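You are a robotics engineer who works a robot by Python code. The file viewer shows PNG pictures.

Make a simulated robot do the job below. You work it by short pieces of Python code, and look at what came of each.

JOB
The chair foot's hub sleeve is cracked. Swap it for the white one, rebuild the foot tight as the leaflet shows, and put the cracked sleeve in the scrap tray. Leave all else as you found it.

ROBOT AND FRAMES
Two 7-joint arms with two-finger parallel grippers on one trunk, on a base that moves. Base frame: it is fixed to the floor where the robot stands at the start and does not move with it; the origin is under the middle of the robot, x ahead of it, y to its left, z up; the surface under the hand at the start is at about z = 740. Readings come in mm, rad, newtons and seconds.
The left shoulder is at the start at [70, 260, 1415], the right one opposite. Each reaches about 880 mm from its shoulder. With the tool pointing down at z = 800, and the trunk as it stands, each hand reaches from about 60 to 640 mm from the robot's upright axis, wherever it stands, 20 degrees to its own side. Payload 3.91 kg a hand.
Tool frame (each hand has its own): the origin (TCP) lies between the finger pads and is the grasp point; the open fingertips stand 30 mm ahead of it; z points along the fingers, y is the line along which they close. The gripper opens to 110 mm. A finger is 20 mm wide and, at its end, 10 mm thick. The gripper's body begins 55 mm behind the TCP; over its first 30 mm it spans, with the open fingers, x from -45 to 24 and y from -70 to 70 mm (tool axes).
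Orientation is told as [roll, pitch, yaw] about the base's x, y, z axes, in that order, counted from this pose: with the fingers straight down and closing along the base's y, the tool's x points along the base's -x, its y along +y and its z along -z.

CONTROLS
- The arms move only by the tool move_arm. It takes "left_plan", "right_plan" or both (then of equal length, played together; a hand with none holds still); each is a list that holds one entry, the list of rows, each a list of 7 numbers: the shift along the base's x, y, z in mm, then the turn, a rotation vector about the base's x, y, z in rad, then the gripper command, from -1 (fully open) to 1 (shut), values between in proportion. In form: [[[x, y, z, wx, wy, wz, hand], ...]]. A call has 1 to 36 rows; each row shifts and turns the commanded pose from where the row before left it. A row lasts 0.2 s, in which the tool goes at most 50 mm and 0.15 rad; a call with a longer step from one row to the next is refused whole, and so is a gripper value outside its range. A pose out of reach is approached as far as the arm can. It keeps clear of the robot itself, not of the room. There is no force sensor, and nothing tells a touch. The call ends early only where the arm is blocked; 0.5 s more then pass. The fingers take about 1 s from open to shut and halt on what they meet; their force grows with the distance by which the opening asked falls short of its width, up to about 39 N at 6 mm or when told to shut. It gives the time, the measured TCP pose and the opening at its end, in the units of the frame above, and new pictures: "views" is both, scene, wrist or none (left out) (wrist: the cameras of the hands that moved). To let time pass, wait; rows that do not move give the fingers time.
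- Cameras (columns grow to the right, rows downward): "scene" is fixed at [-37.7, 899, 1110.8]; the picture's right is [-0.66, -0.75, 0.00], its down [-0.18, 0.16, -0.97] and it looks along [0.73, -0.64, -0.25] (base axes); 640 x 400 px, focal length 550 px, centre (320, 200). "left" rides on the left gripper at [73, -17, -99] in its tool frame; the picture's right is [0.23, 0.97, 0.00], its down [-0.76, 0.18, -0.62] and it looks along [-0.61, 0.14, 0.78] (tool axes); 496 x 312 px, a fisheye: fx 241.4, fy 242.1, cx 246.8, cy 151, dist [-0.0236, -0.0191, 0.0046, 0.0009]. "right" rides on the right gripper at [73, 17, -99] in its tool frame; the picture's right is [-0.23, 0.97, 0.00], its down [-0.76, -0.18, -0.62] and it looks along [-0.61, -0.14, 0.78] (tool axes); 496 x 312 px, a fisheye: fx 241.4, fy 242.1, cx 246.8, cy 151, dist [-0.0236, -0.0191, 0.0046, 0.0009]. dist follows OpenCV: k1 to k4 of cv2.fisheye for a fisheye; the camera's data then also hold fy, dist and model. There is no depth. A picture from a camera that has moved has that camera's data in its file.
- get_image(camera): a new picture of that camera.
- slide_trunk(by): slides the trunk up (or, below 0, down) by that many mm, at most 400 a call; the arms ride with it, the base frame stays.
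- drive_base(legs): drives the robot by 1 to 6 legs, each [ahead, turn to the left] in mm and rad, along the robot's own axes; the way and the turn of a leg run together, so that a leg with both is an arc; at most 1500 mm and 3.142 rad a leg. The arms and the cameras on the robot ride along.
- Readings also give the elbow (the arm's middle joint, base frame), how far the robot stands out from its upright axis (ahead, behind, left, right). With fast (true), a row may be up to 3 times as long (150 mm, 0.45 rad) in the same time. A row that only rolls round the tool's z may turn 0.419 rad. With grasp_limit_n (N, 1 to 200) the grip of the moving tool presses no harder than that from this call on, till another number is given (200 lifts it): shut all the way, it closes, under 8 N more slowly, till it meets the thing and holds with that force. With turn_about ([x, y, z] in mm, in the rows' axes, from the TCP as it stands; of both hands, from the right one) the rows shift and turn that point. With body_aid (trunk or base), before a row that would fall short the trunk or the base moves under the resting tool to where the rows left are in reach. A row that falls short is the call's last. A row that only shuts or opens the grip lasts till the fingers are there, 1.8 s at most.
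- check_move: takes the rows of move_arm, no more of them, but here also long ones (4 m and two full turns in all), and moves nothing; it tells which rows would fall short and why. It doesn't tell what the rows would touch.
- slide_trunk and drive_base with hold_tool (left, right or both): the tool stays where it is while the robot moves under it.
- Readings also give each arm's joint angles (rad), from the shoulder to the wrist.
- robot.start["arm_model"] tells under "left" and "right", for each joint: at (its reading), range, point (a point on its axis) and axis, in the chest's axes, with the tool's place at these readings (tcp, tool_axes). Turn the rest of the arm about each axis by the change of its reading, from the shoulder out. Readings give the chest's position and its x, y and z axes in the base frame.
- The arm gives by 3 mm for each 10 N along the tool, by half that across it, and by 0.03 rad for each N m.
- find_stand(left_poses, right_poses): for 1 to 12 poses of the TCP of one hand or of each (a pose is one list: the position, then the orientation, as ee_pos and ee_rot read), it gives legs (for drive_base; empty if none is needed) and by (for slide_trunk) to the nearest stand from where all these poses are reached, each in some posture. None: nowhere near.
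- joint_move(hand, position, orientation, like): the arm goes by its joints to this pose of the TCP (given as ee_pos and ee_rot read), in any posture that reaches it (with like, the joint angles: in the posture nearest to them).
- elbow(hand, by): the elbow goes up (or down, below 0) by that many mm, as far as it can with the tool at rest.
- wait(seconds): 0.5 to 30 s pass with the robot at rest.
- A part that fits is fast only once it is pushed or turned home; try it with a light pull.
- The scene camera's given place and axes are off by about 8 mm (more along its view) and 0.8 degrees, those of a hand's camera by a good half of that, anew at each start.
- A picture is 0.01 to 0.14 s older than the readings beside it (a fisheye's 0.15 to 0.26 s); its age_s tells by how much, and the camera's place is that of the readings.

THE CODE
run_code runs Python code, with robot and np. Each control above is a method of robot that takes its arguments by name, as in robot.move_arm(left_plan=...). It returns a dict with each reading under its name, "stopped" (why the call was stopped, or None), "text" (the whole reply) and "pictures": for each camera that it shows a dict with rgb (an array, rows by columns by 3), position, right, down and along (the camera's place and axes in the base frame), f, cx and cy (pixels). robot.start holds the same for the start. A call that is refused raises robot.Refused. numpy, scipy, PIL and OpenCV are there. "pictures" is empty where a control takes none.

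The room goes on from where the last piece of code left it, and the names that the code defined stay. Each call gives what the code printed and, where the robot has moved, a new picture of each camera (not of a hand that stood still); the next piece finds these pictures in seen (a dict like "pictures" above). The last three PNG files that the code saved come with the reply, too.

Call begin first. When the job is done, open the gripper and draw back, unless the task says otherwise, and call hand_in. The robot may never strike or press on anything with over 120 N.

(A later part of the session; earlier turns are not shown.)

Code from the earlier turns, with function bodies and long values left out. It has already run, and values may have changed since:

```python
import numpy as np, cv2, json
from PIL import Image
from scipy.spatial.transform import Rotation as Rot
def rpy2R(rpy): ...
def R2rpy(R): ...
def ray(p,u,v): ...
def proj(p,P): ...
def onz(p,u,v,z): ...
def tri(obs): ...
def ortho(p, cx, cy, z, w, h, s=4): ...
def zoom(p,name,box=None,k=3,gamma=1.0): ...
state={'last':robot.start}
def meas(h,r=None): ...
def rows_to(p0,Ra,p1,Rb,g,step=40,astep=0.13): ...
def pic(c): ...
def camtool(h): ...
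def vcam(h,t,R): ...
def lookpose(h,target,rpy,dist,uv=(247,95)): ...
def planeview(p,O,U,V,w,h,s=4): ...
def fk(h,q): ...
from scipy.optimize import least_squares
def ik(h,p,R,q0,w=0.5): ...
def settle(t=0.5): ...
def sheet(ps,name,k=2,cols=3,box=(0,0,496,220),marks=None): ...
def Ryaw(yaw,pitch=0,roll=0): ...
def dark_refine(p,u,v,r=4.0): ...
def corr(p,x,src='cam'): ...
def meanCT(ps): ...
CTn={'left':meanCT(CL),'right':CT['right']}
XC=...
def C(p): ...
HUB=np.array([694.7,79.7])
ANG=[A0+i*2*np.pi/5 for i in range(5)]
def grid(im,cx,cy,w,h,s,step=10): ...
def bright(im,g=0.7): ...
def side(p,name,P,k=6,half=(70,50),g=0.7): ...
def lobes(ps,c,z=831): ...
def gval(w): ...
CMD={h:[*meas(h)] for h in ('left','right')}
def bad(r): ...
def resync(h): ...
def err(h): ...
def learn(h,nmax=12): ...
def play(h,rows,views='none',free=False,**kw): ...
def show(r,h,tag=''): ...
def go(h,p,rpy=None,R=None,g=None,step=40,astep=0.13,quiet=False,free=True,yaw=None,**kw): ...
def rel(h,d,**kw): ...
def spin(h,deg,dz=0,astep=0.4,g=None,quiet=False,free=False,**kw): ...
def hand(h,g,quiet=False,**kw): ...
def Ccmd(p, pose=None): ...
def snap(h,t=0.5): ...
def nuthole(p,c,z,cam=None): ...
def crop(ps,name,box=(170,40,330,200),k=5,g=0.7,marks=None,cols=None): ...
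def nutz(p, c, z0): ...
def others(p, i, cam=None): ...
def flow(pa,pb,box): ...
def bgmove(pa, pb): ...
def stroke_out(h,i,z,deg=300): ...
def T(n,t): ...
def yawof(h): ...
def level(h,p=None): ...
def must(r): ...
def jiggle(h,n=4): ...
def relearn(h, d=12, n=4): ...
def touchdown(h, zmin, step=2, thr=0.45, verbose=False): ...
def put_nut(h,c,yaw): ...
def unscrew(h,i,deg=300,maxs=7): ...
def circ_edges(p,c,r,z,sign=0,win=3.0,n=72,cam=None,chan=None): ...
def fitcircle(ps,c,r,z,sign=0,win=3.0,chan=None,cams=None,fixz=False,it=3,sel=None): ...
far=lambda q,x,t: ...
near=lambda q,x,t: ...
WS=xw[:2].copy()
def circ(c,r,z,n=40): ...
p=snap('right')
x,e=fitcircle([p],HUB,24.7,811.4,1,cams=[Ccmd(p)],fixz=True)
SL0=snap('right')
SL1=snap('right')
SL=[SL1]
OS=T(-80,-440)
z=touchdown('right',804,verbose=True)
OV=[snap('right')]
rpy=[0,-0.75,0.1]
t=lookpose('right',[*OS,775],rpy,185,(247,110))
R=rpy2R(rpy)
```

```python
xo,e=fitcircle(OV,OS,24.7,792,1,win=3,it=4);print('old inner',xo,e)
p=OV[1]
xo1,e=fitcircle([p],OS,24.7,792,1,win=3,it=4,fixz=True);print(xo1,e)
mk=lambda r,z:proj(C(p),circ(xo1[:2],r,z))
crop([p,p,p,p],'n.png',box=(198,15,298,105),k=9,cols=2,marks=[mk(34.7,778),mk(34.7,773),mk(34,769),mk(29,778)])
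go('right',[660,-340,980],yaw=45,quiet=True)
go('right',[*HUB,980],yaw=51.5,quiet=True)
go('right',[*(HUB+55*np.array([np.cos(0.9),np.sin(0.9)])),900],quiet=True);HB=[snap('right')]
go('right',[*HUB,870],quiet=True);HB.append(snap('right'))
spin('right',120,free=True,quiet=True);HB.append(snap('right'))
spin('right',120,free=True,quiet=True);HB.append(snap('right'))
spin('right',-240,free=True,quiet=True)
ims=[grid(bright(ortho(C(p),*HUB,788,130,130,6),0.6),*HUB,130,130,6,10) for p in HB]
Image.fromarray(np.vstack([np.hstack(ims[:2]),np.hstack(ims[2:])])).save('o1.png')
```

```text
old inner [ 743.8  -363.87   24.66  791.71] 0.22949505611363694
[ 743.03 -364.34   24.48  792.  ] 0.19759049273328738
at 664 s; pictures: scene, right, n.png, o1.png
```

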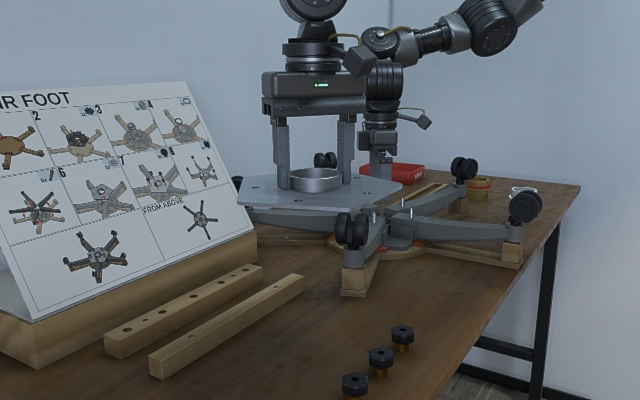

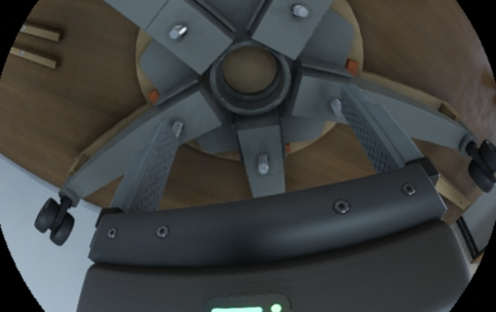

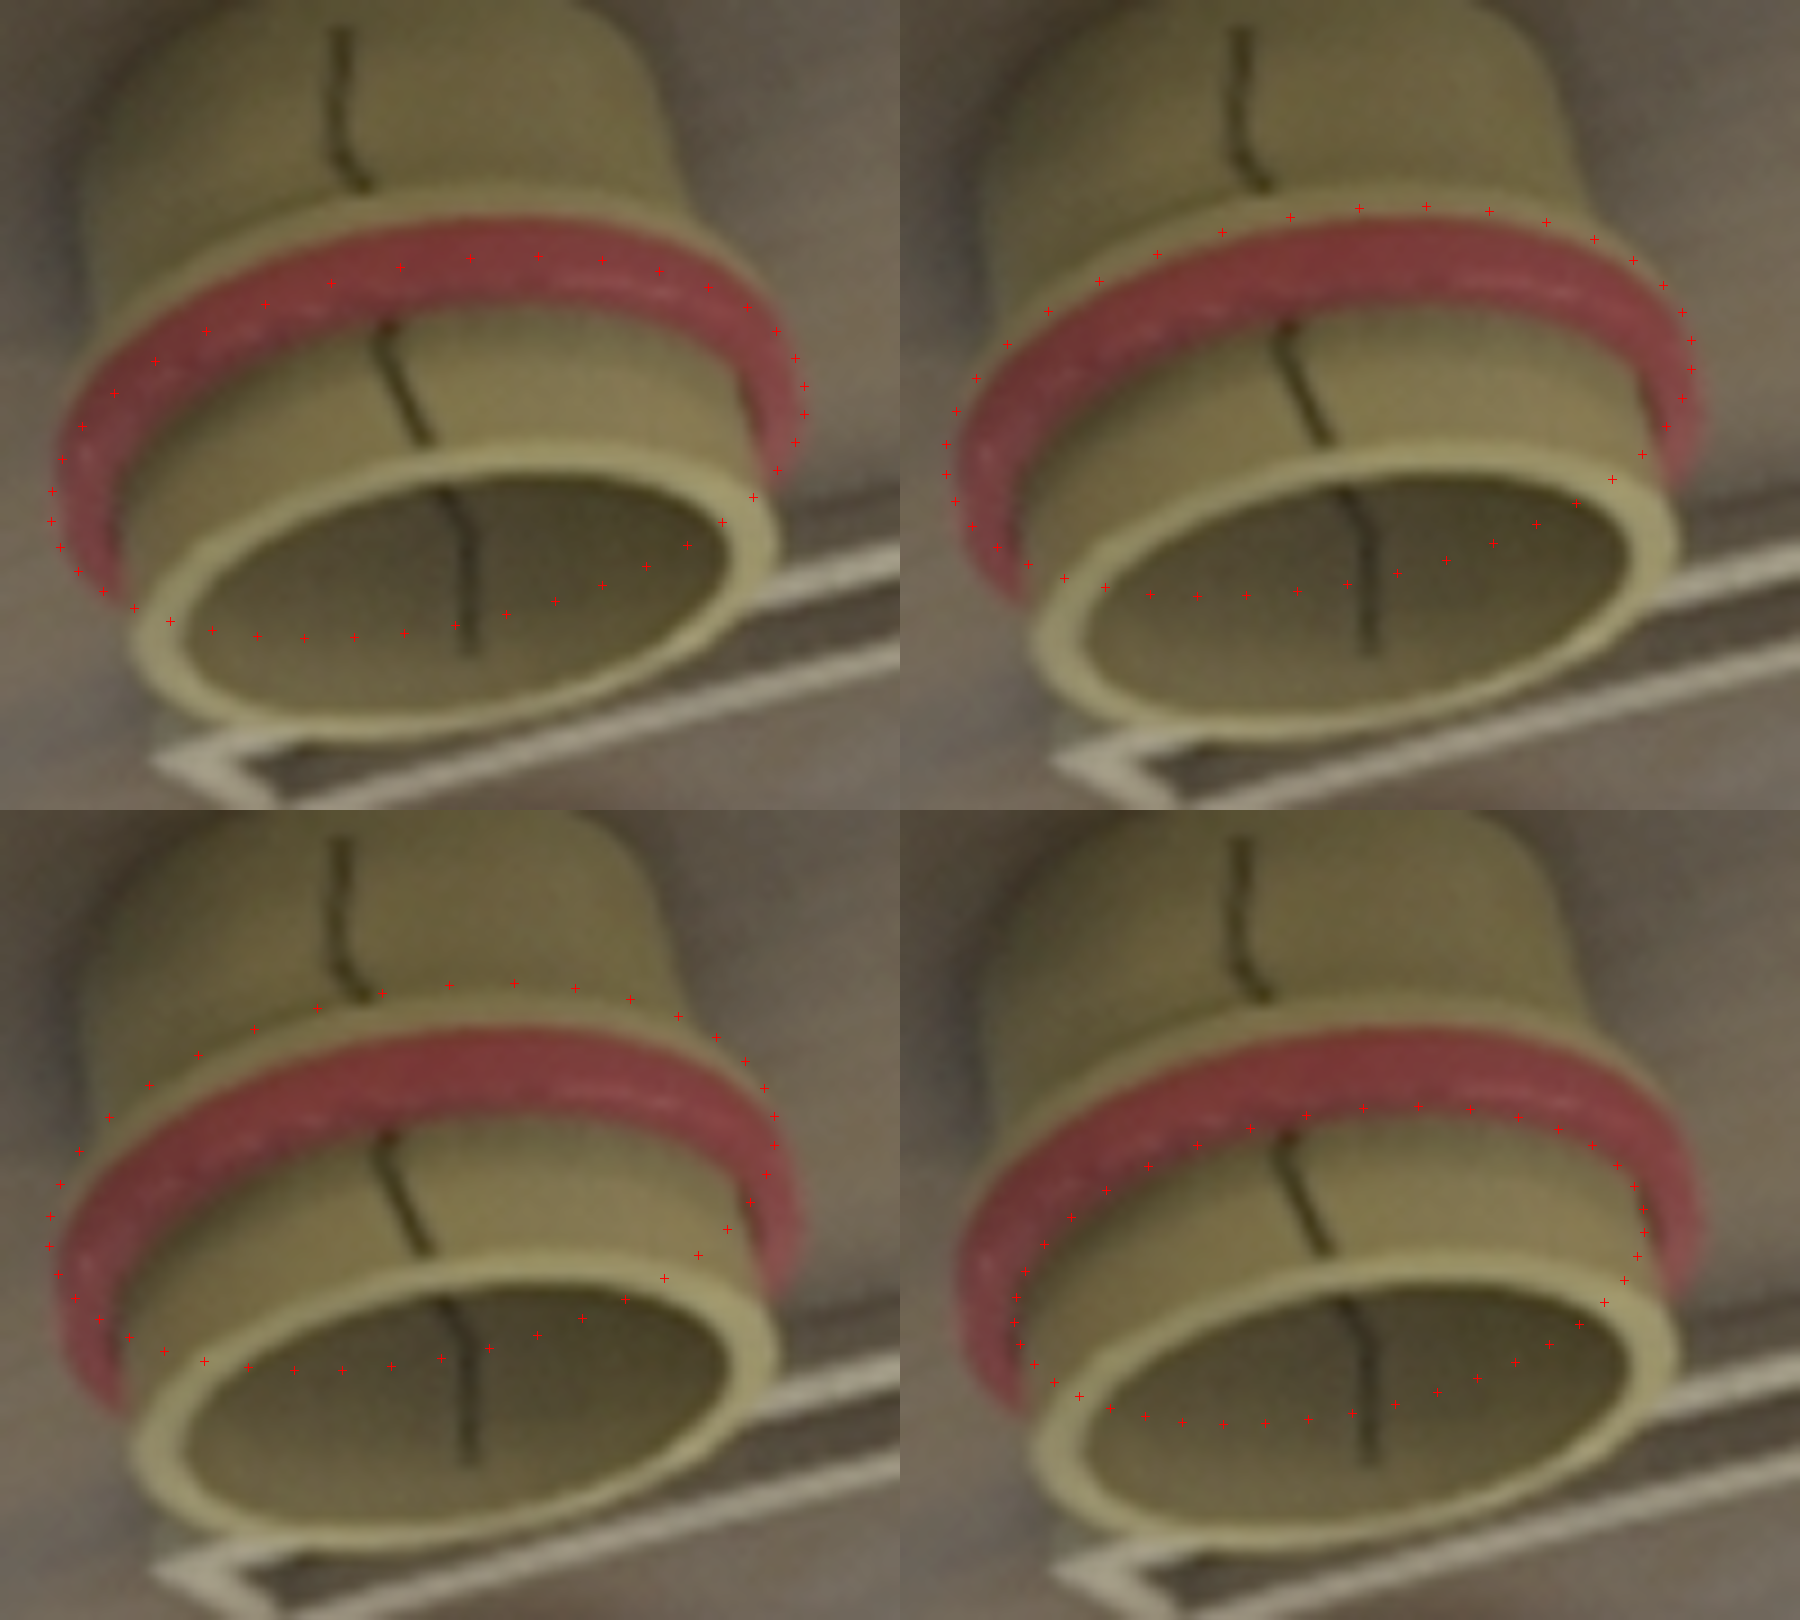

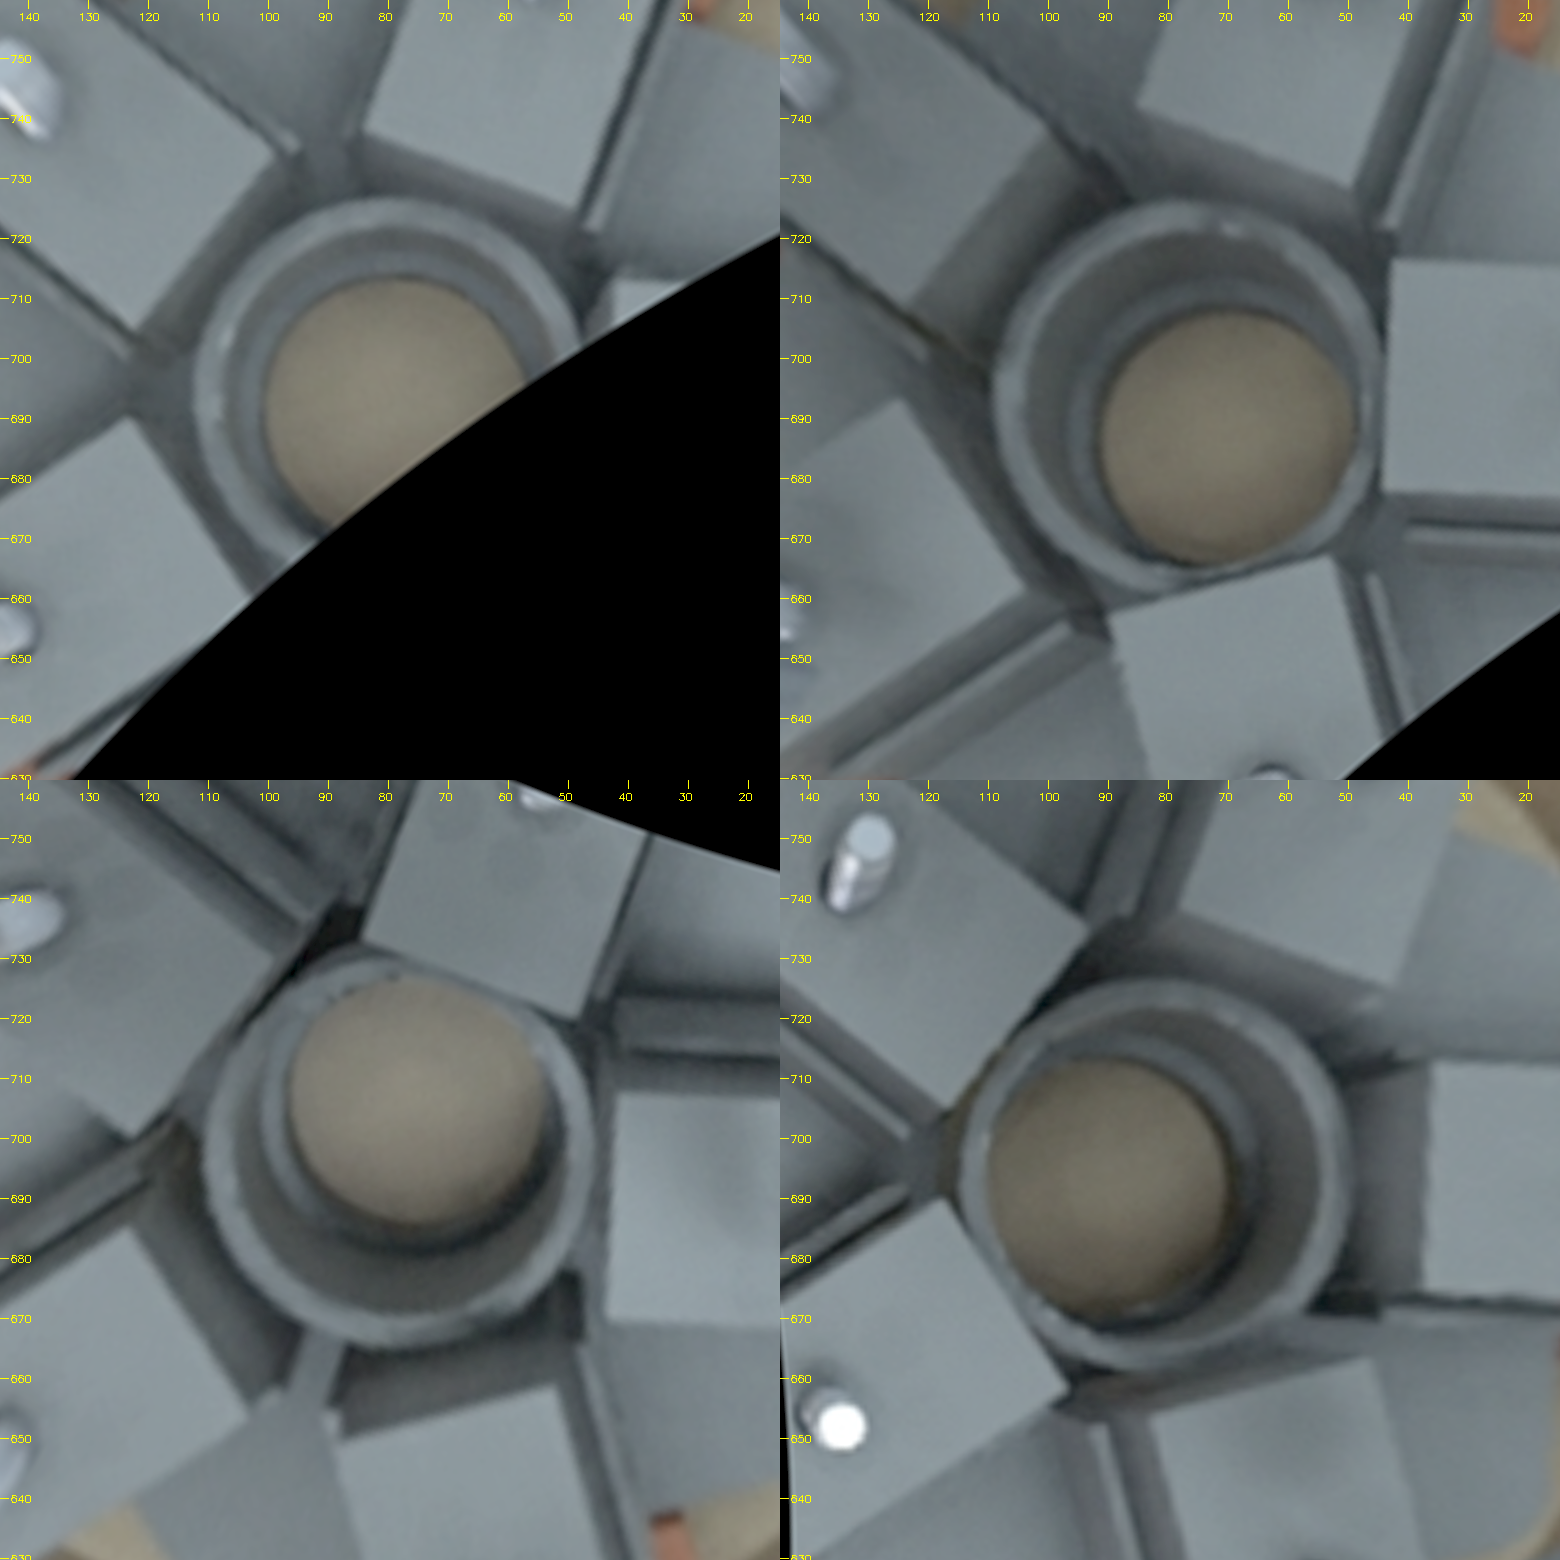

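```python
go('right',[*HUB,990],yaw=51.5,quiet=True)
go('right',[*WS,990],yaw=51.5,g=gval(80),quiet=True)
go('right',[*WS,850],quiet=True);relearn('right');go('right',[*WS,850],yaw=51.5,quiet=True)
p=snap('right');x,e=fitcircle([p],WS,24.7,791.8,1,cams=[Ccmd(p)],fixz=True);print(x,e)
go('right',[*x[:2],811.2],step=10)
p=snap('right');x,e=fitcircle([p],WS,24.7,791.8,1,cams=[Ccmd(p)],fixz=True);print(x,e)
go('right',[*x[:2],811.2],free=False)
hand('right',1.0);W0=snap('right')
rel('right',[0,0,30],step=8);W1=snap('right')
def inhand(p,r,dz,sign=1,chan=None,sel=None,fixz=True,win=3):
    # a circle held by the hand, in a level frame at the TCP
    R=rpy2R([0,0,0]);q=Ccmd(p,(np.zeros(3),R));return fitcircle([p],[0,0],r,dz,sign,cams=[q],fixz=fixz,chan=chan,sel=sel,win=win)
for q in (SL[1],SL[5],SL[6],W0,W1): print(inhand(q,24.7,-19.6))
crop([W0,W1],'n.png',box=(120,0,400,200),k=3)
```

```text
relearn [-1.22  0.61  0.13] [ 3. -0. -5.]
[ 603.29 -343.33   24.71  791.8 ] 0.01734191681787837
right t678.0 cmd[ 603.17 -343.37  811.13] yaw 51.6 err[-1.07 -0.33 -0.63] mrad[1. 0. 4.] open 79.7 q7 1.511
[ 603.42 -343.14   24.79  791.8 ] 0.012203348024335228
right t678.9 cmd[ 603.42 -343.14  811.2 ] yaw 51.6 err[-1.32 -0.26 -0.5 ] mrad[1. 0. 3.] open 79.7 q7 1.511
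right t680.2 cmd[ 603.42 -343.14  811.2 ] yaw 51.6 err[-1.32 -0.06 -0.7 ] mrad[-0.  1.  4.] open 56.7 q7 1.513
right t682.0 cmd[ 603.51 -343.19  841.15] yaw 51.6 err[ 0.89 -0.51 -0.45] mrad[-0.  1.  3.] open 56.7 q7 1.548
(array([ -0.38,   0.12,  24.66, -19.6 ]), 0.012139731003428933)
(array([ -0.37,   0.13,  24.67, -19.6 ]), 0.005777892697877836)
(array([ -0.38,   0.14,  24.66, -19.6 ]), 0.01371665860048799)
(array([ -0.25,   0.04,  24.89, -19.6 ]), 0.006653385194144103)
(array([ -0.27,   0.06,  24.92, -19.6 ]), 0.07513134626209335)
at 682 s; pictures: scene, right, n.png
```

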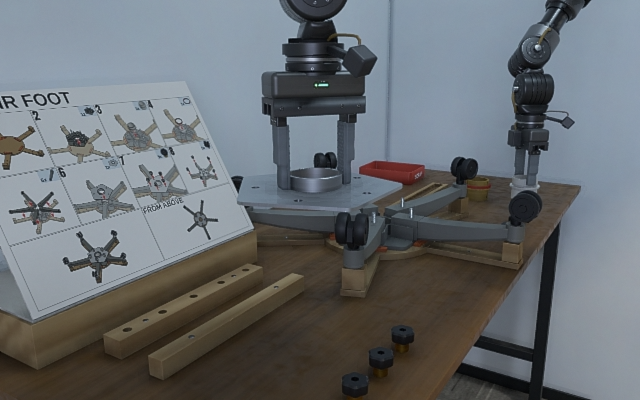

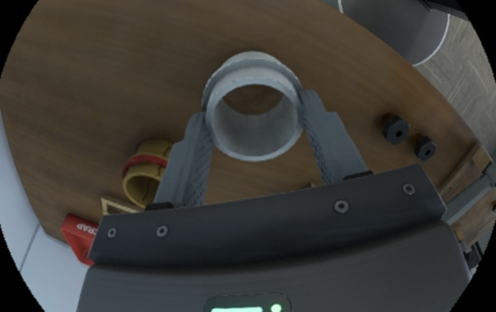

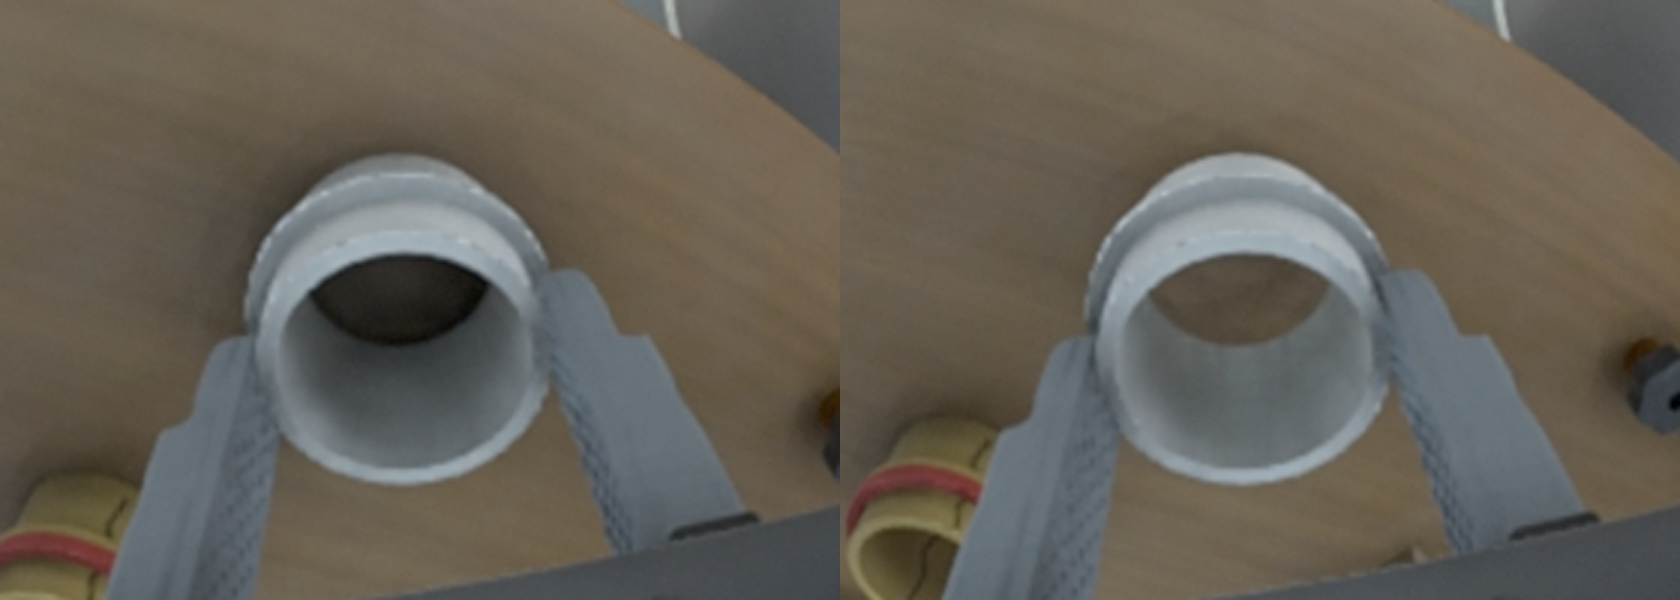

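```python
def hp(p,s1=0.8,s2=4):
    g=np.log(p['rgb'].astype(np.float32).mean(2)+10);return cv2.GaussianBlur(g,(0,0),s1)-cv2.GaussianBlur(g,(0,0),s2)
def shifted(p,x):
    t,R=p['cmd'];return Ccmd(p,(t+x[:3],Rot.from_rotvec([0,0,x[3]/100]).as_matrix()@R))
def align(pref,p,mask,z,s1=1.2):
    # how far the hand in p really is from its tracked pose, taking pref's tracked pose as true
    qr=Ccmd(pref);I,J=np.nonzero(mask);I=I[::2];J=J[::2]
    A=hp(pref,s1);gy,gx=np.gradient(A);k=np.hypot(gx,gy)[I,J]>0.004;I=I[k];J=J[k]
    P=np.array([onz(qr,u,v,z) for u,v in zip(J,I)]);a=A[I,J];B=hp(p,s1)
    from scipy.ndimage import map_coordinates
    def f(x):
        uv=proj(shifted(p,x),P);return map_coordinates(B,[uv[:,1],uv[:,0]],order=1,mode='nearest')-a
    s=least_squares(f,np.zeros(4),diff_step=None,loss='soft_l1',f_scale=0.02,x_scale=1.0,jac='3-point')
    return s.x,float(np.corrcoef(a,s.fun+a)[0,1])
def legmask(pref,hole):
    q=Ccmd(pref);m=np.zeros((312,496),np.uint8)
    for a in ANG:
        e=np.array([np.cos(a),np.sin(a)]);n=np.array([-e[1],e[0]])
        pts=[HUB+r*e+s*n for r,s in ((33,-22),(66,-22),(100,-22),(100,22),(66,22),(33,22))]
        cv2.fillPoly(m,[np.round(proj(q,np.c_[pts,np.full(6,798)])).astype(np.int32)],1)
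    m[:6]=0;cv2.fillPoly(m,[np.array(hole,np.int32)],0);return m
HOLE_R=[(120,320),(130,200),(180,105),(190,85),(215,45),(285,42),(312,80),(335,90),(375,170),(496,170),(496,320)]
for k in (2,3,4,5,6): print(k,SL[k]['cmd'][0],align(SL[k-1],SL[k],legmask(SL[k-1],HOLE_R),798),align(SL[1],SL[k],legmask(SL[1],HOLE_R),798))
go('right',[*WS,1000],step=25,quiet=True);go('right',[*HUB,1000],step=25,quiet=True)
go('right',[694.6,79.36,900],step=25,quiet=True,yaw=51.5);relearn('right');go('right',[694.6,79.36,883],yaw=51.5,step=10)
p=snap('right');print(align(SL[6],p,legmask(SL[6],HOLE_R),798))
m=legmask(SL[6],HOLE_R);pm=dict(p);pm['rgb']=(p['rgb']*(0.6+0.4*m[...,None])).astype(np.uint8)
crop([SL[6],pm],'n.png',box=(120,0,400,200),k=3)
```

```text
2 [694.6   79.36 835.  ] (array([ 0.17,  0.53, -0.27,  0.08]), 0.9856914129536026) (array([ 0.17,  0.53, -0.27,  0.08]), 0.9856914129536026)
3 [694.6   79.36 838.  ] (array([-0.19,  0.04,  0.23, -0.05]), 0.9888732654554954) (array([-0.01,  0.57,  0.01,  0.03]), 0.9801363849314743)
4 [694.6   79.36 853.  ] (array([-0.16, -0.85, -0.03,  0.04]), 0.9619655041781858) (array([-0.16, -0.27, -0.11,  0.07]), 0.9430218071602582)
5 [694.6   79.36 868.  ] (array([ 0.58,  0.47, -0.2 , -0.04]), 0.9626907256180876) (array([ 0.41,  0.17, -0.34,  0.06]), 0.8869158986904236)
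6 [694.6   79.36 883.  ] (array([-0.2 , -0.61, -0.14, -0.02]), 0.9729381008674541) (array([ 0.23, -0.47, -0.5 ,  0.02]), 0.8533871425643036)
relearn [ 0.36 -0.65 -0.53] [2. 2. 4.]
right t695.9 cmd[694.56  79.35 883.07] yaw 51.5 err[-0.36 -0.05  0.53] mrad[-7. -2. -3.] open 56.7 q7 2.162
(array([ 0.65,  1.07, -1.18, -0.37]), 0.9836439106354345)
at 696 s; pictures: scene, right, n.png
```

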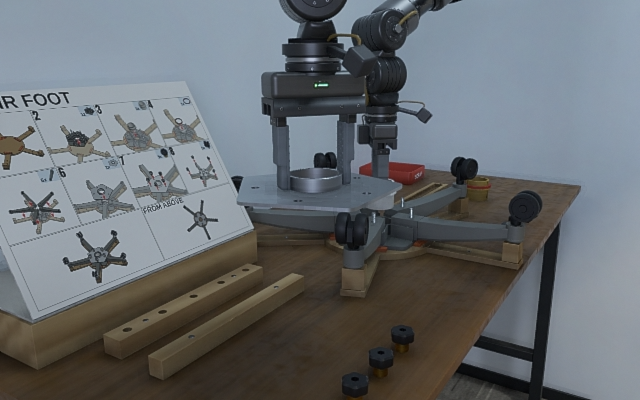

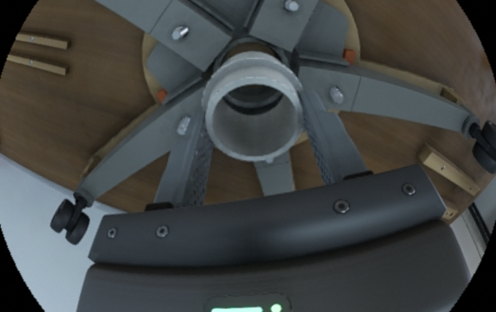

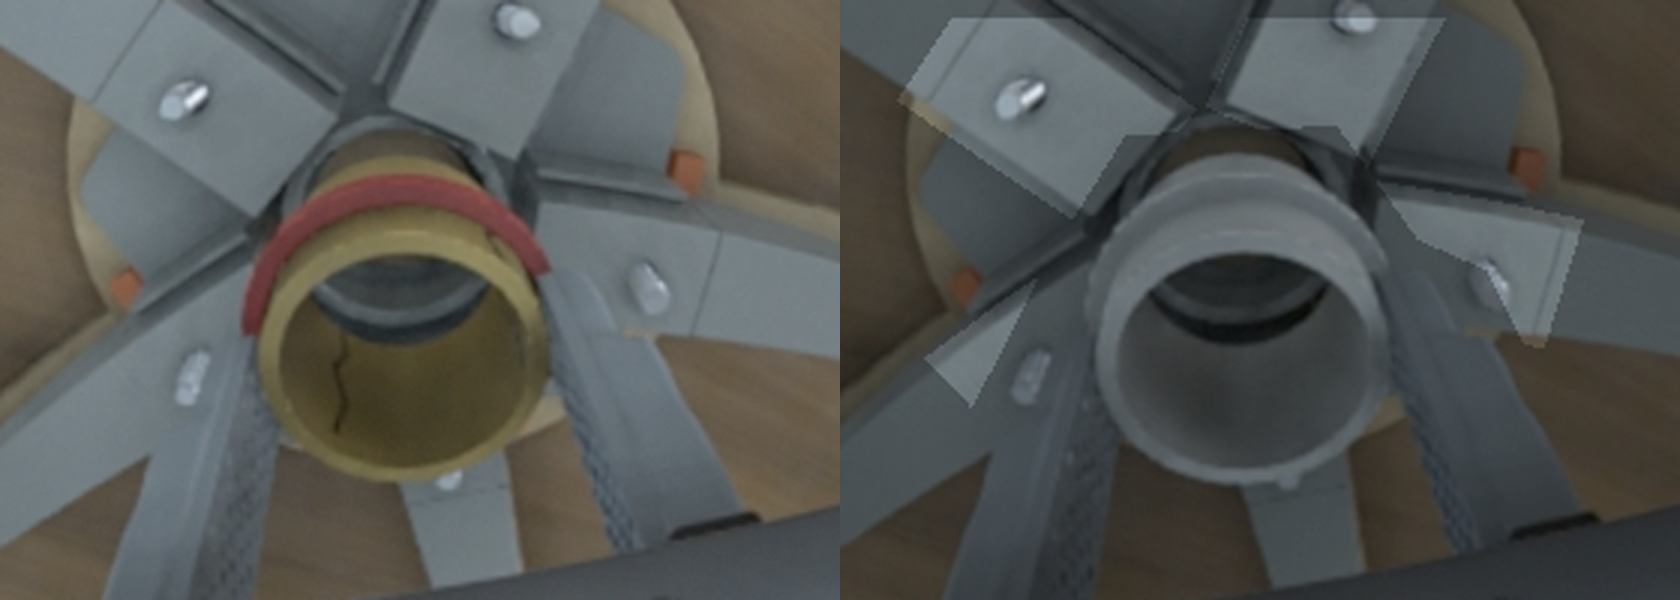

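```python
def fixcmd(h,x,k=1.0):
    CMD[h][0]=CMD[h][0]+k*np.array(x[:3]);CMD[h][1]=Rot.from_rotvec([0,0,k*x[3]/100]).as_matrix()@CMD[h][1]
M1=legmask(SL[1],HOLE_R)
fixcmd('right',[0.88,0.6,-1.5,-0.35])
TG=np.array([694.6+0.12,79.36+0.2])
go('right',[*TG,857],step=6,free=False,yaw=51.5)
for it in range(3):
    p=snap('right');x,c=align(SL[4],p,legmask(SL[4],HOLE_R),798);x[:3]+=[-0.16,-0.27,-0.11];print(x,c)
    fixcmd('right',x)
    if np.hypot(*(CMD['right'][0][:2]-TG))<0.35: break
    go('right',[*TG,857],free=False,quiet=True)
WI=[p]
for zz in (853,850,847,843):
    go('right',[*CMD['right'][0][:2],zz],step=2,free=False,quiet=True);p=snap('right');WI.append(p)
    ref=SL[4] if zz>846 else SL[3];x,c=align(ref,p,legmask(ref,HOLE_R),798);print(zz,x,round(c,2),err('right')[0],inhand(p,24.7,-19.6)[0])
    if x[2]>2.2: print('blocked');break
crop(WI[-2:],'n.png',box=(120,0,400,200),k=3)
```

```text
right t698.1 cmd[694.72  79.56 857.  ] yaw 51.5 err[-1.22 -0.76  2.1 ] mrad[-8. -4.  2.] open 56.7 q7 2.105
[0.54 0.41 1.14 0.29] 0.9785742327445451
[-0.37 -0.99  0.32 -0.01] 0.9880388216521904
[ 0.28  0.27 -0.01  0.08] 0.9824537569461249
853 [-0.88 -0.32 -0.2  -0.06] 0.99 [-1.62 -0.86  0.1 ] [ -0.29  -0.01  24.94 -19.6 ]
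850 [-0.    0.06  0.35 -0.11] 0.99 [-2.22 -1.56  1.  ] [ -0.29  -0.01  24.94 -19.6 ]
847 [ 0.12  0.41 -0.22 -0.06] 0.98 [-1.32  0.94  0.7 ] [ -0.31  -0.01  24.95 -19.6 ]
843 [-0.05 -0.4  -0.6   0.03] 0.98 [-0.62 -0.76  0.5 ] [ -0.28  -0.01  24.95 -19.6 ]
at 706 s; pictures: scene, right, n.png
```

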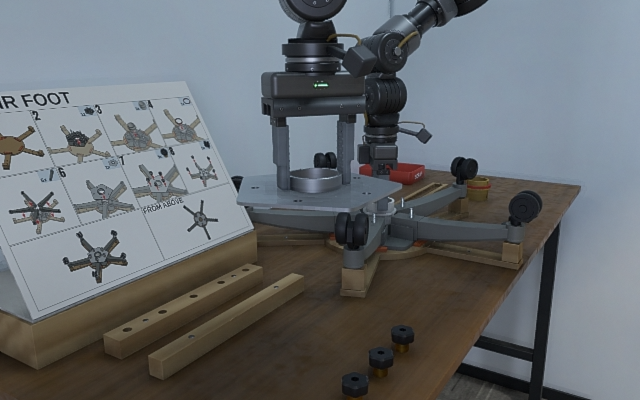

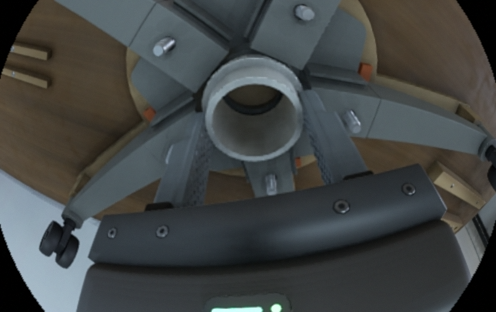

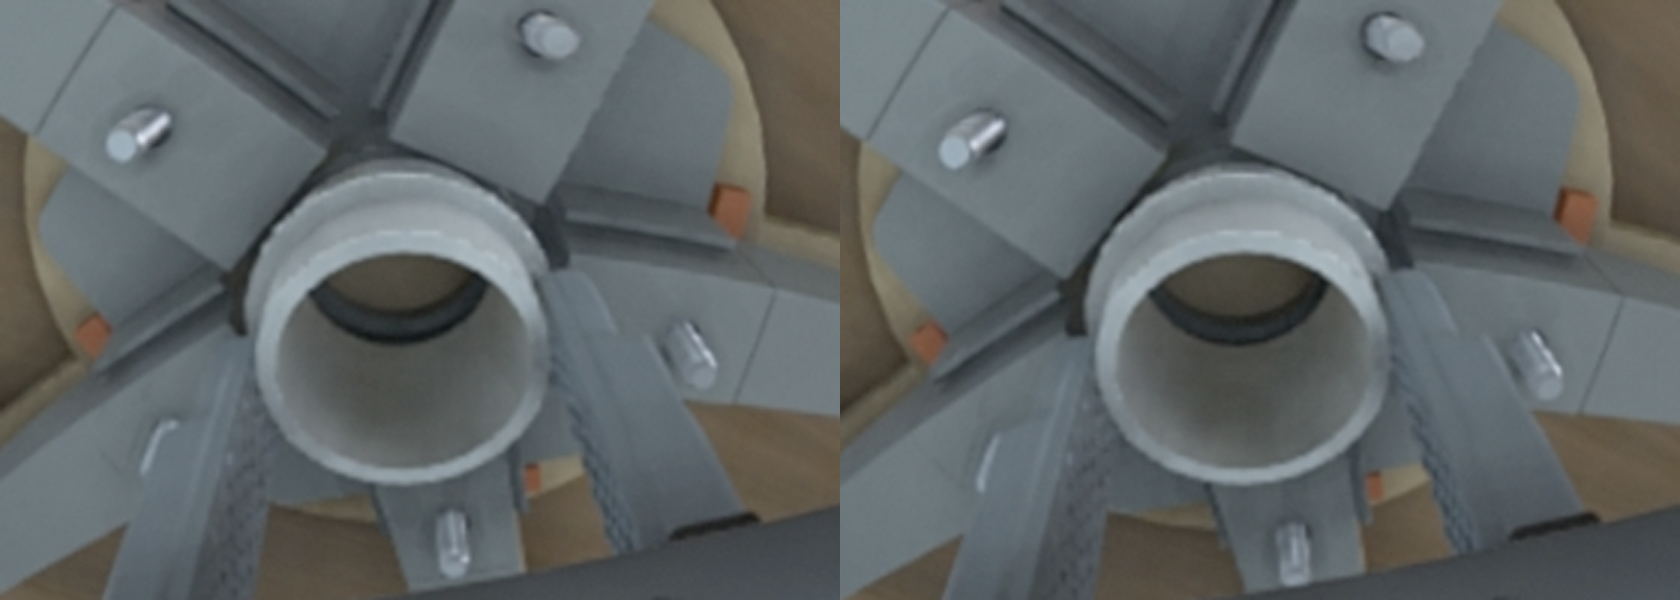

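```python
for zz in (838,834,831,829,827):
    go('right',[*CMD['right'][0][:2],zz],step=2,free=False,quiet=True);p=snap('right');WI.append(p)
    x,c=align(SL[1],p,M1,798);print(zz,x,round(c,2),'true z',round(zz+x[2],2),err('right')[0],inhand(p,24.7,-19.6,fixz=True)[0])
    if x[2]>2.5: print('seated/blocked');break
go('right',[*CMD['right'][0][:2],zz+x[2]-0.7],free=False)
hand('right',gval(80));p=snap('right');x,c=align(SL0,p,M1,798);print(x,c)
print('old',inhand(SL0,24.7,-19.6)[0],'new',inhand(p,24.7,-19.6)[0])
go('right',[*HUB,890],yaw=45,step=15,g=-1.0);HV2=[snap('right')]
for k in range(3): spin('right',85,free=True,quiet=True);HV2.append(snap('right'))
spin('right',-255,free=True,quiet=True)
print('new sleeve inner',fitcircle(HV2,HUB,24.7,812,1,win=2.5),fitcircle(HV2,HUB,24.7,812,1,win=2.5,cams=[Ccmd(q) for q in HV2]))
crop(HV2,'n.png',box=(150,10,360,160),k=4,cols=2)
```

```text
838 [-0.04  0.24 -1.01  0.07] 0.98 true z 836.99 [-1.82  0.24  0.5 ] [ -0.29   0.01  24.95 -19.6 ]
834 [ 0.04  0.18 -0.6   0.04] 0.99 true z 833.4 [-1.22  0.74  0.8 ] [ -0.27  -0.01  24.95 -19.6 ]
831 [ 0.    0.25 -0.02  0.03] 0.99 true z 830.98 [-1.22 -0.76  1.6 ] [ -0.3    0.03  24.94 -19.6 ]
829 [ 0.6  -0.26  0.26  0.01] 0.99 true z 829.26 [ 0.78 -0.56  1.  ] [ -0.29  -0.01  24.95 -19.6 ]
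827 [ 0.65 -0.26  2.19 -0.04] 0.99 true z 829.19 [ 0.88 -0.56  2.9 ] [ -0.3   -0.01  24.96 -19.6 ]
right t712.3 cmd[694.72  79.56 828.49] yaw 51.7 err[ 0.88 -0.56  1.51] mrad[-2. -3. -0.] open 56.7 q7 2.035
right t712.9 cmd[694.72  79.56 828.49] yaw 51.7 err[ 1.68 -1.46  1.71] mrad[-2. -2.  1.] open 79.5 q7 2.033
[ 0.84 -2.57  0.69 -0.28] 0.97533701149056
old [ -0.38   0.16  24.64 -19.6 ] new [  0.8    1.81  24.98 -19.6 ]
right t715.0 cmd[694.61  79.63 890.08] yaw 45.0 err[-0.81 -0.63  0.72] mrad[-4. -4. -0.] open 110.0 q7 2.262
new sleeve inner (array([693.3 ,  78.23,  24.73, 811.56]), 0.31748959691605466) (array([694.63,  79.08,  24.58, 811.62]), 0.13277173888393853)
at 723 s; pictures: scene, right, n.png
```

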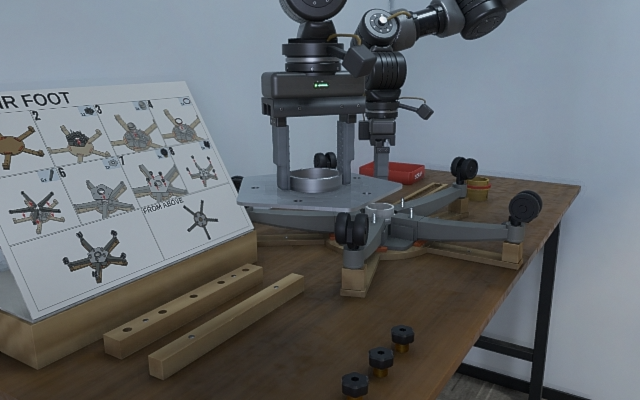

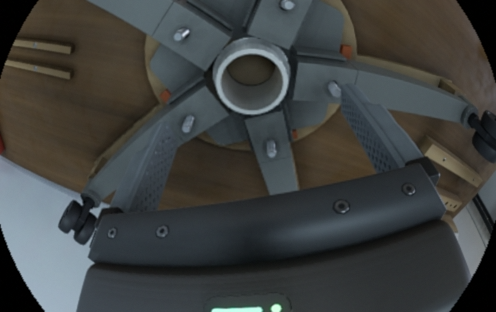

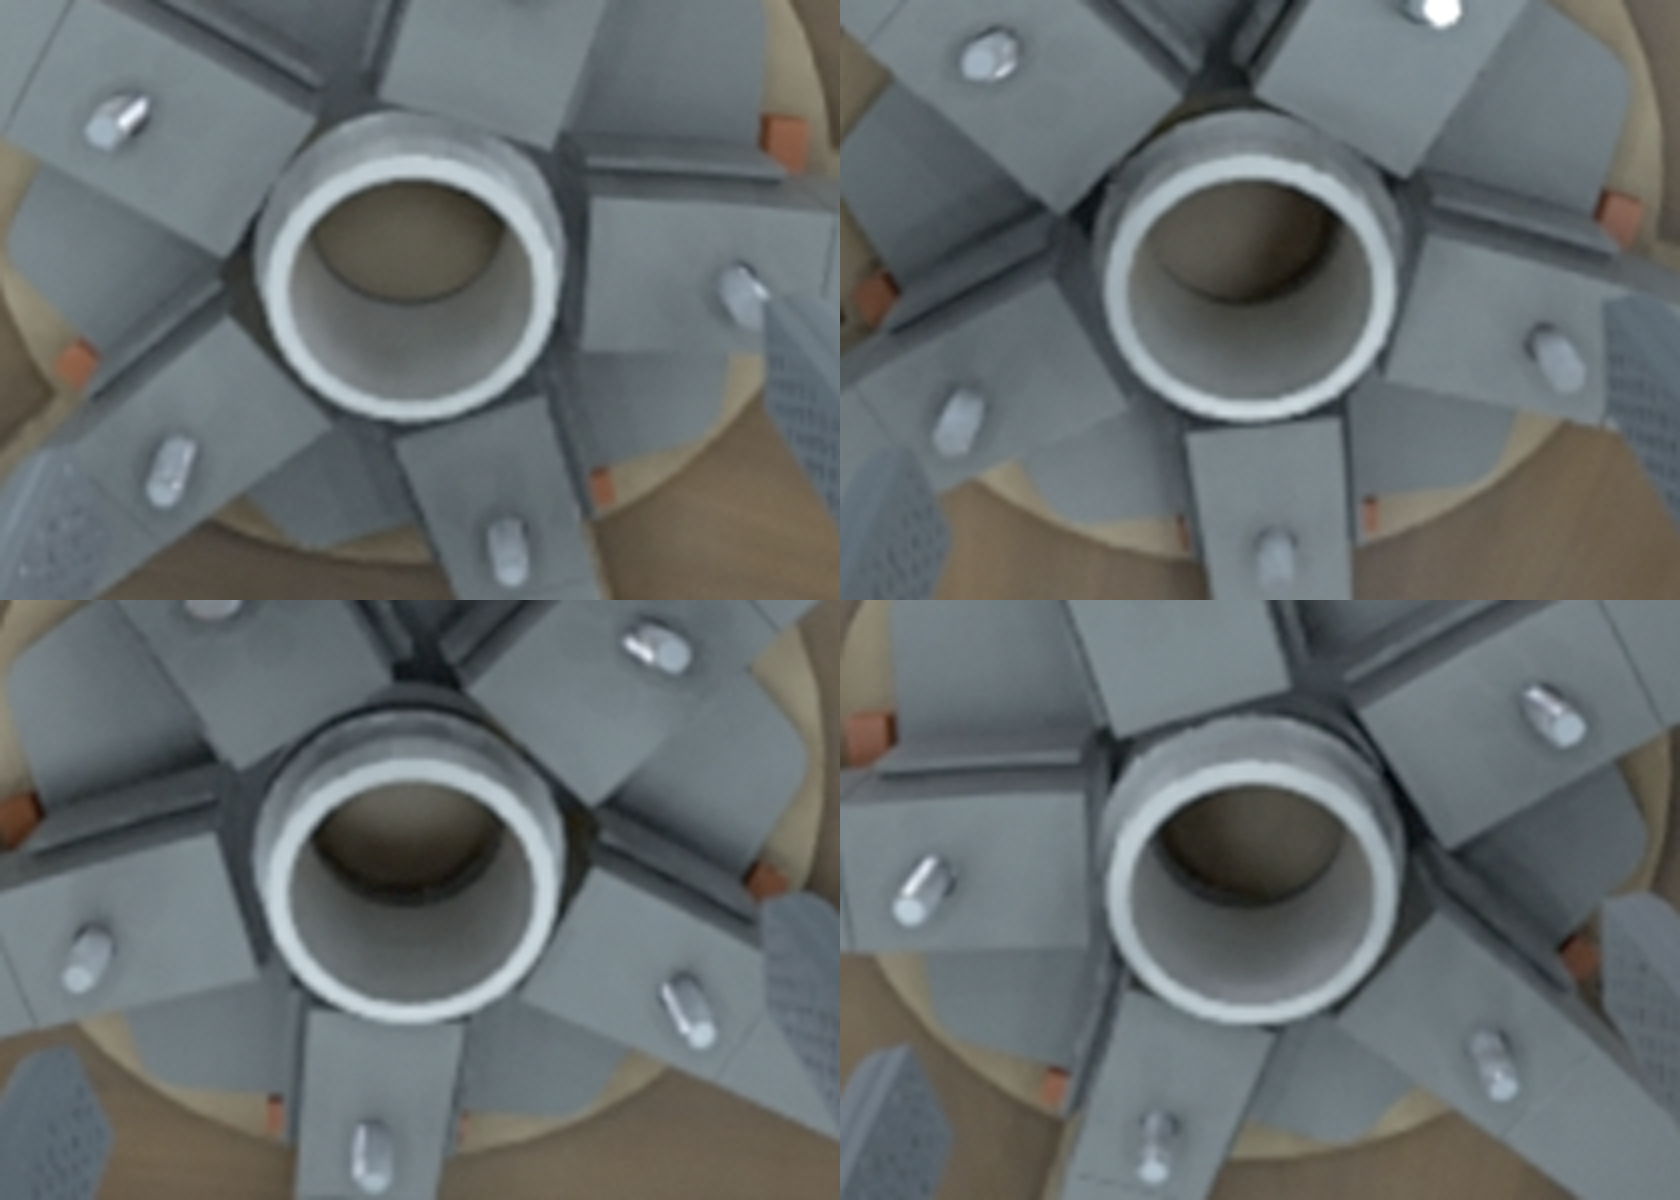

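```python
def top_in_hand(p,r,dz0,sign=1,chan=None,sel=None,win=3):
    # solve the depth from the known radius
    dz=dz0
    for _ in range(4):
        x,e=inhand(p,r,dz,sign,chan,sel,win=win);camz=-(CTn[p['hand']][0][2]+XC[p['hand']][2])
        dz=camz+(dz-camz)*r/x[2]
    return x
print(top_in_hand(SL0,24.65,-19.6),top_in_hand(W0,24.65,-19.6))
go('right',[*HUB,990],yaw=51.5,quiet=True)
OS=xo[:2].copy()
go('right',[*OS,990],yaw=51.5,g=gval(84),quiet=True)
go('right',[*OS,850],quiet=True);relearn('right');go('right',[*OS,850],yaw=51.5,quiet=True)
p=snap('right');x,e=fitcircle([p],OS,24.7,791.8,1,cams=[Ccmd(p)],fixz=True);print(x,e)
go('right',[*x[:2],812],step=10)
def toolxy(h,v):
    a=np.radians(yawof(h));return np.array([np.cos(a)*v[0]-np.sin(a)*v[1],np.sin(a)*v[0]+np.cos(a)*v[1]])
dz=-20
for it in range(3):
    p=snap('right');x=top_in_hand(p,24.65,dz);print('sleeve top in hand',x)
    d=np.r_[toolxy('right',x[:2]-[-0.38,0.13]),x[3]+12.3]
    if np.abs(d).max()<0.35: break
    rel('right',d,step=3,free=False,quiet=True);dz=-12.3
RG0=p
crop([p],'n.png',box=(150,30,360,190),k=6)
```

```text
[ -0.32   0.15  24.65 -19.68] [ -0.99   0.16  24.64 -18.39]
relearn [-0.59 -0.59 -0.22] [-3. -1. -3.]
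[ 743.92 -363.75   24.79  791.8 ] 0.02222972078710231
right t737.3 cmd[ 743.93 -363.73  811.93] yaw 51.5 err[ 0.07  0.23 -0.63] mrad[0. 5. 2.] open 84.1 q7 1.417
sleeve top in hand [ -0.11  -0.39  24.64 -19.52]
sleeve top in hand [ -0.18   0.54  24.65 -12.78]
sleeve top in hand [ -0.61   0.55  24.66 -11.63]
at 740 s; pictures: scene, right, n.png
```

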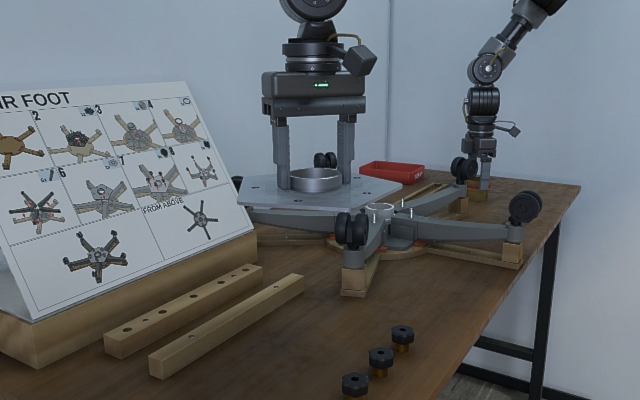

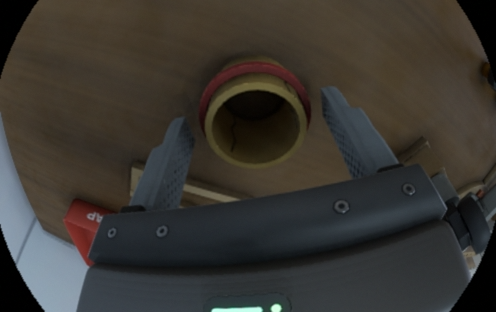

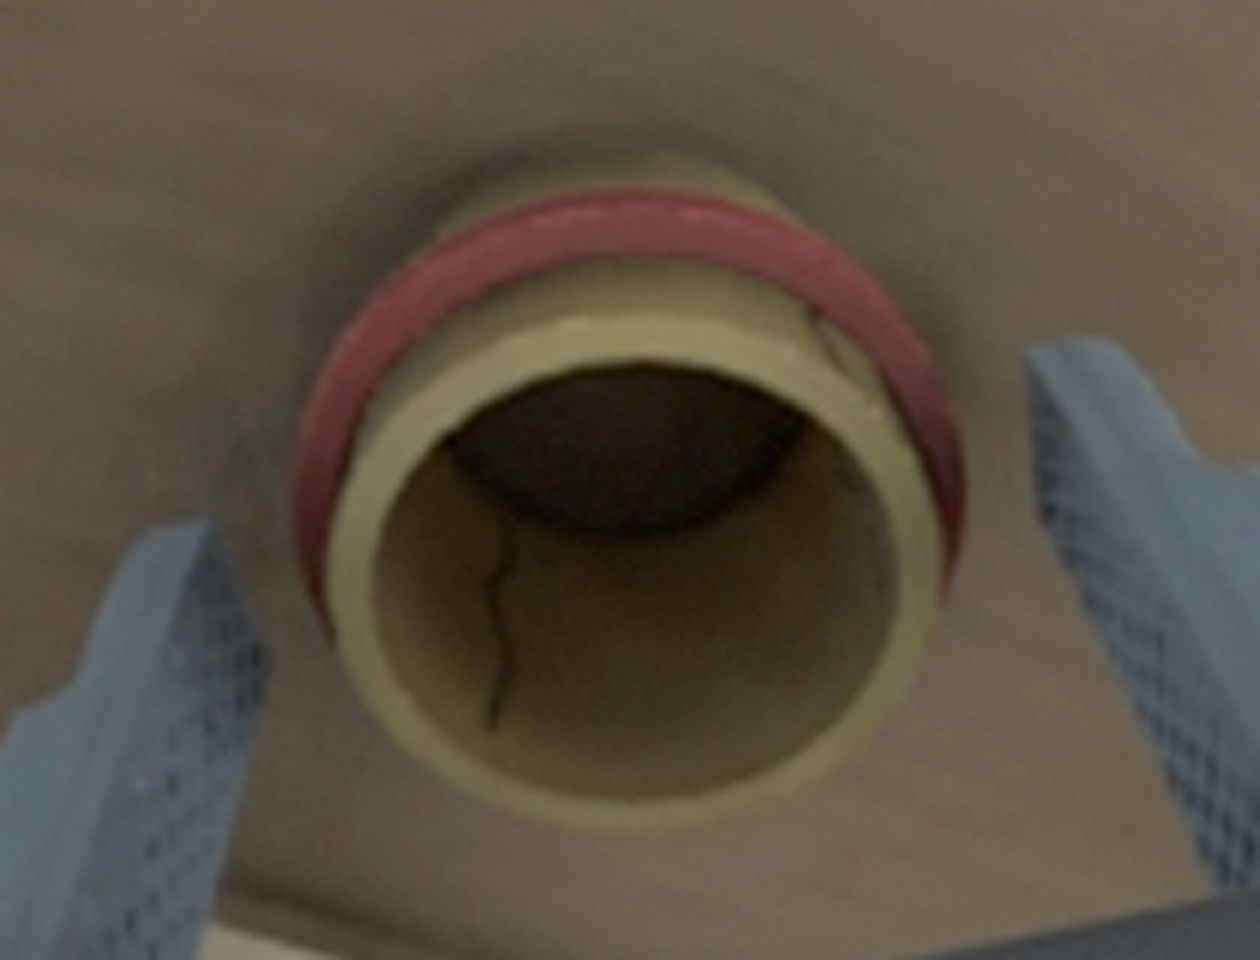

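```python
p=snap('right');print('sleeve top in hand',top_in_hand(p,24.65,-12.3))
hand('right',gval(74));hand('right',1.0,grasp_limit_n=15)
RG1=snap('right');print(state['last']['right_opening'],top_in_hand(RG1,24.65,-12.3))
rel('right',[0,0,4],step=1.5,free=False)
RG2=snap('right');print(state['last']['right_opening'],top_in_hand(RG2,24.65,-15))
crop([RG1,RG2],'n.png',box=(170,30,340,190),k=5)
```

```text
sleeve top in hand [ -0.85  -0.38  24.65 -12.5 ]
right t741.5 cmd[ 743.84 -363.35  804.9 ] yaw 51.5 err[-0.44 -0.15 -1.2 ] mrad[-1.  3.  2.] open 74.2 q7 1.41
right t742.6 cmd[ 743.84 -363.35  804.9 ] yaw 51.5 err[-0.84 -0.15 -0.3 ] mrad[ 5. -1.  2.] open 67.9 q7 1.408
67.9 [ -0.65  -0.13  24.64 -12.49]
right t744.2 cmd[ 743.84 -363.35  808.9 ] yaw 51.5 err[-0.34  0.15 -0.6 ] mrad[ 3. -1.  1.] open 67.9 q7 1.412
67.9 [ -0.73  -0.77  24.64 -16.8 ]
at 745 s; pictures: scene, right, n.png
```

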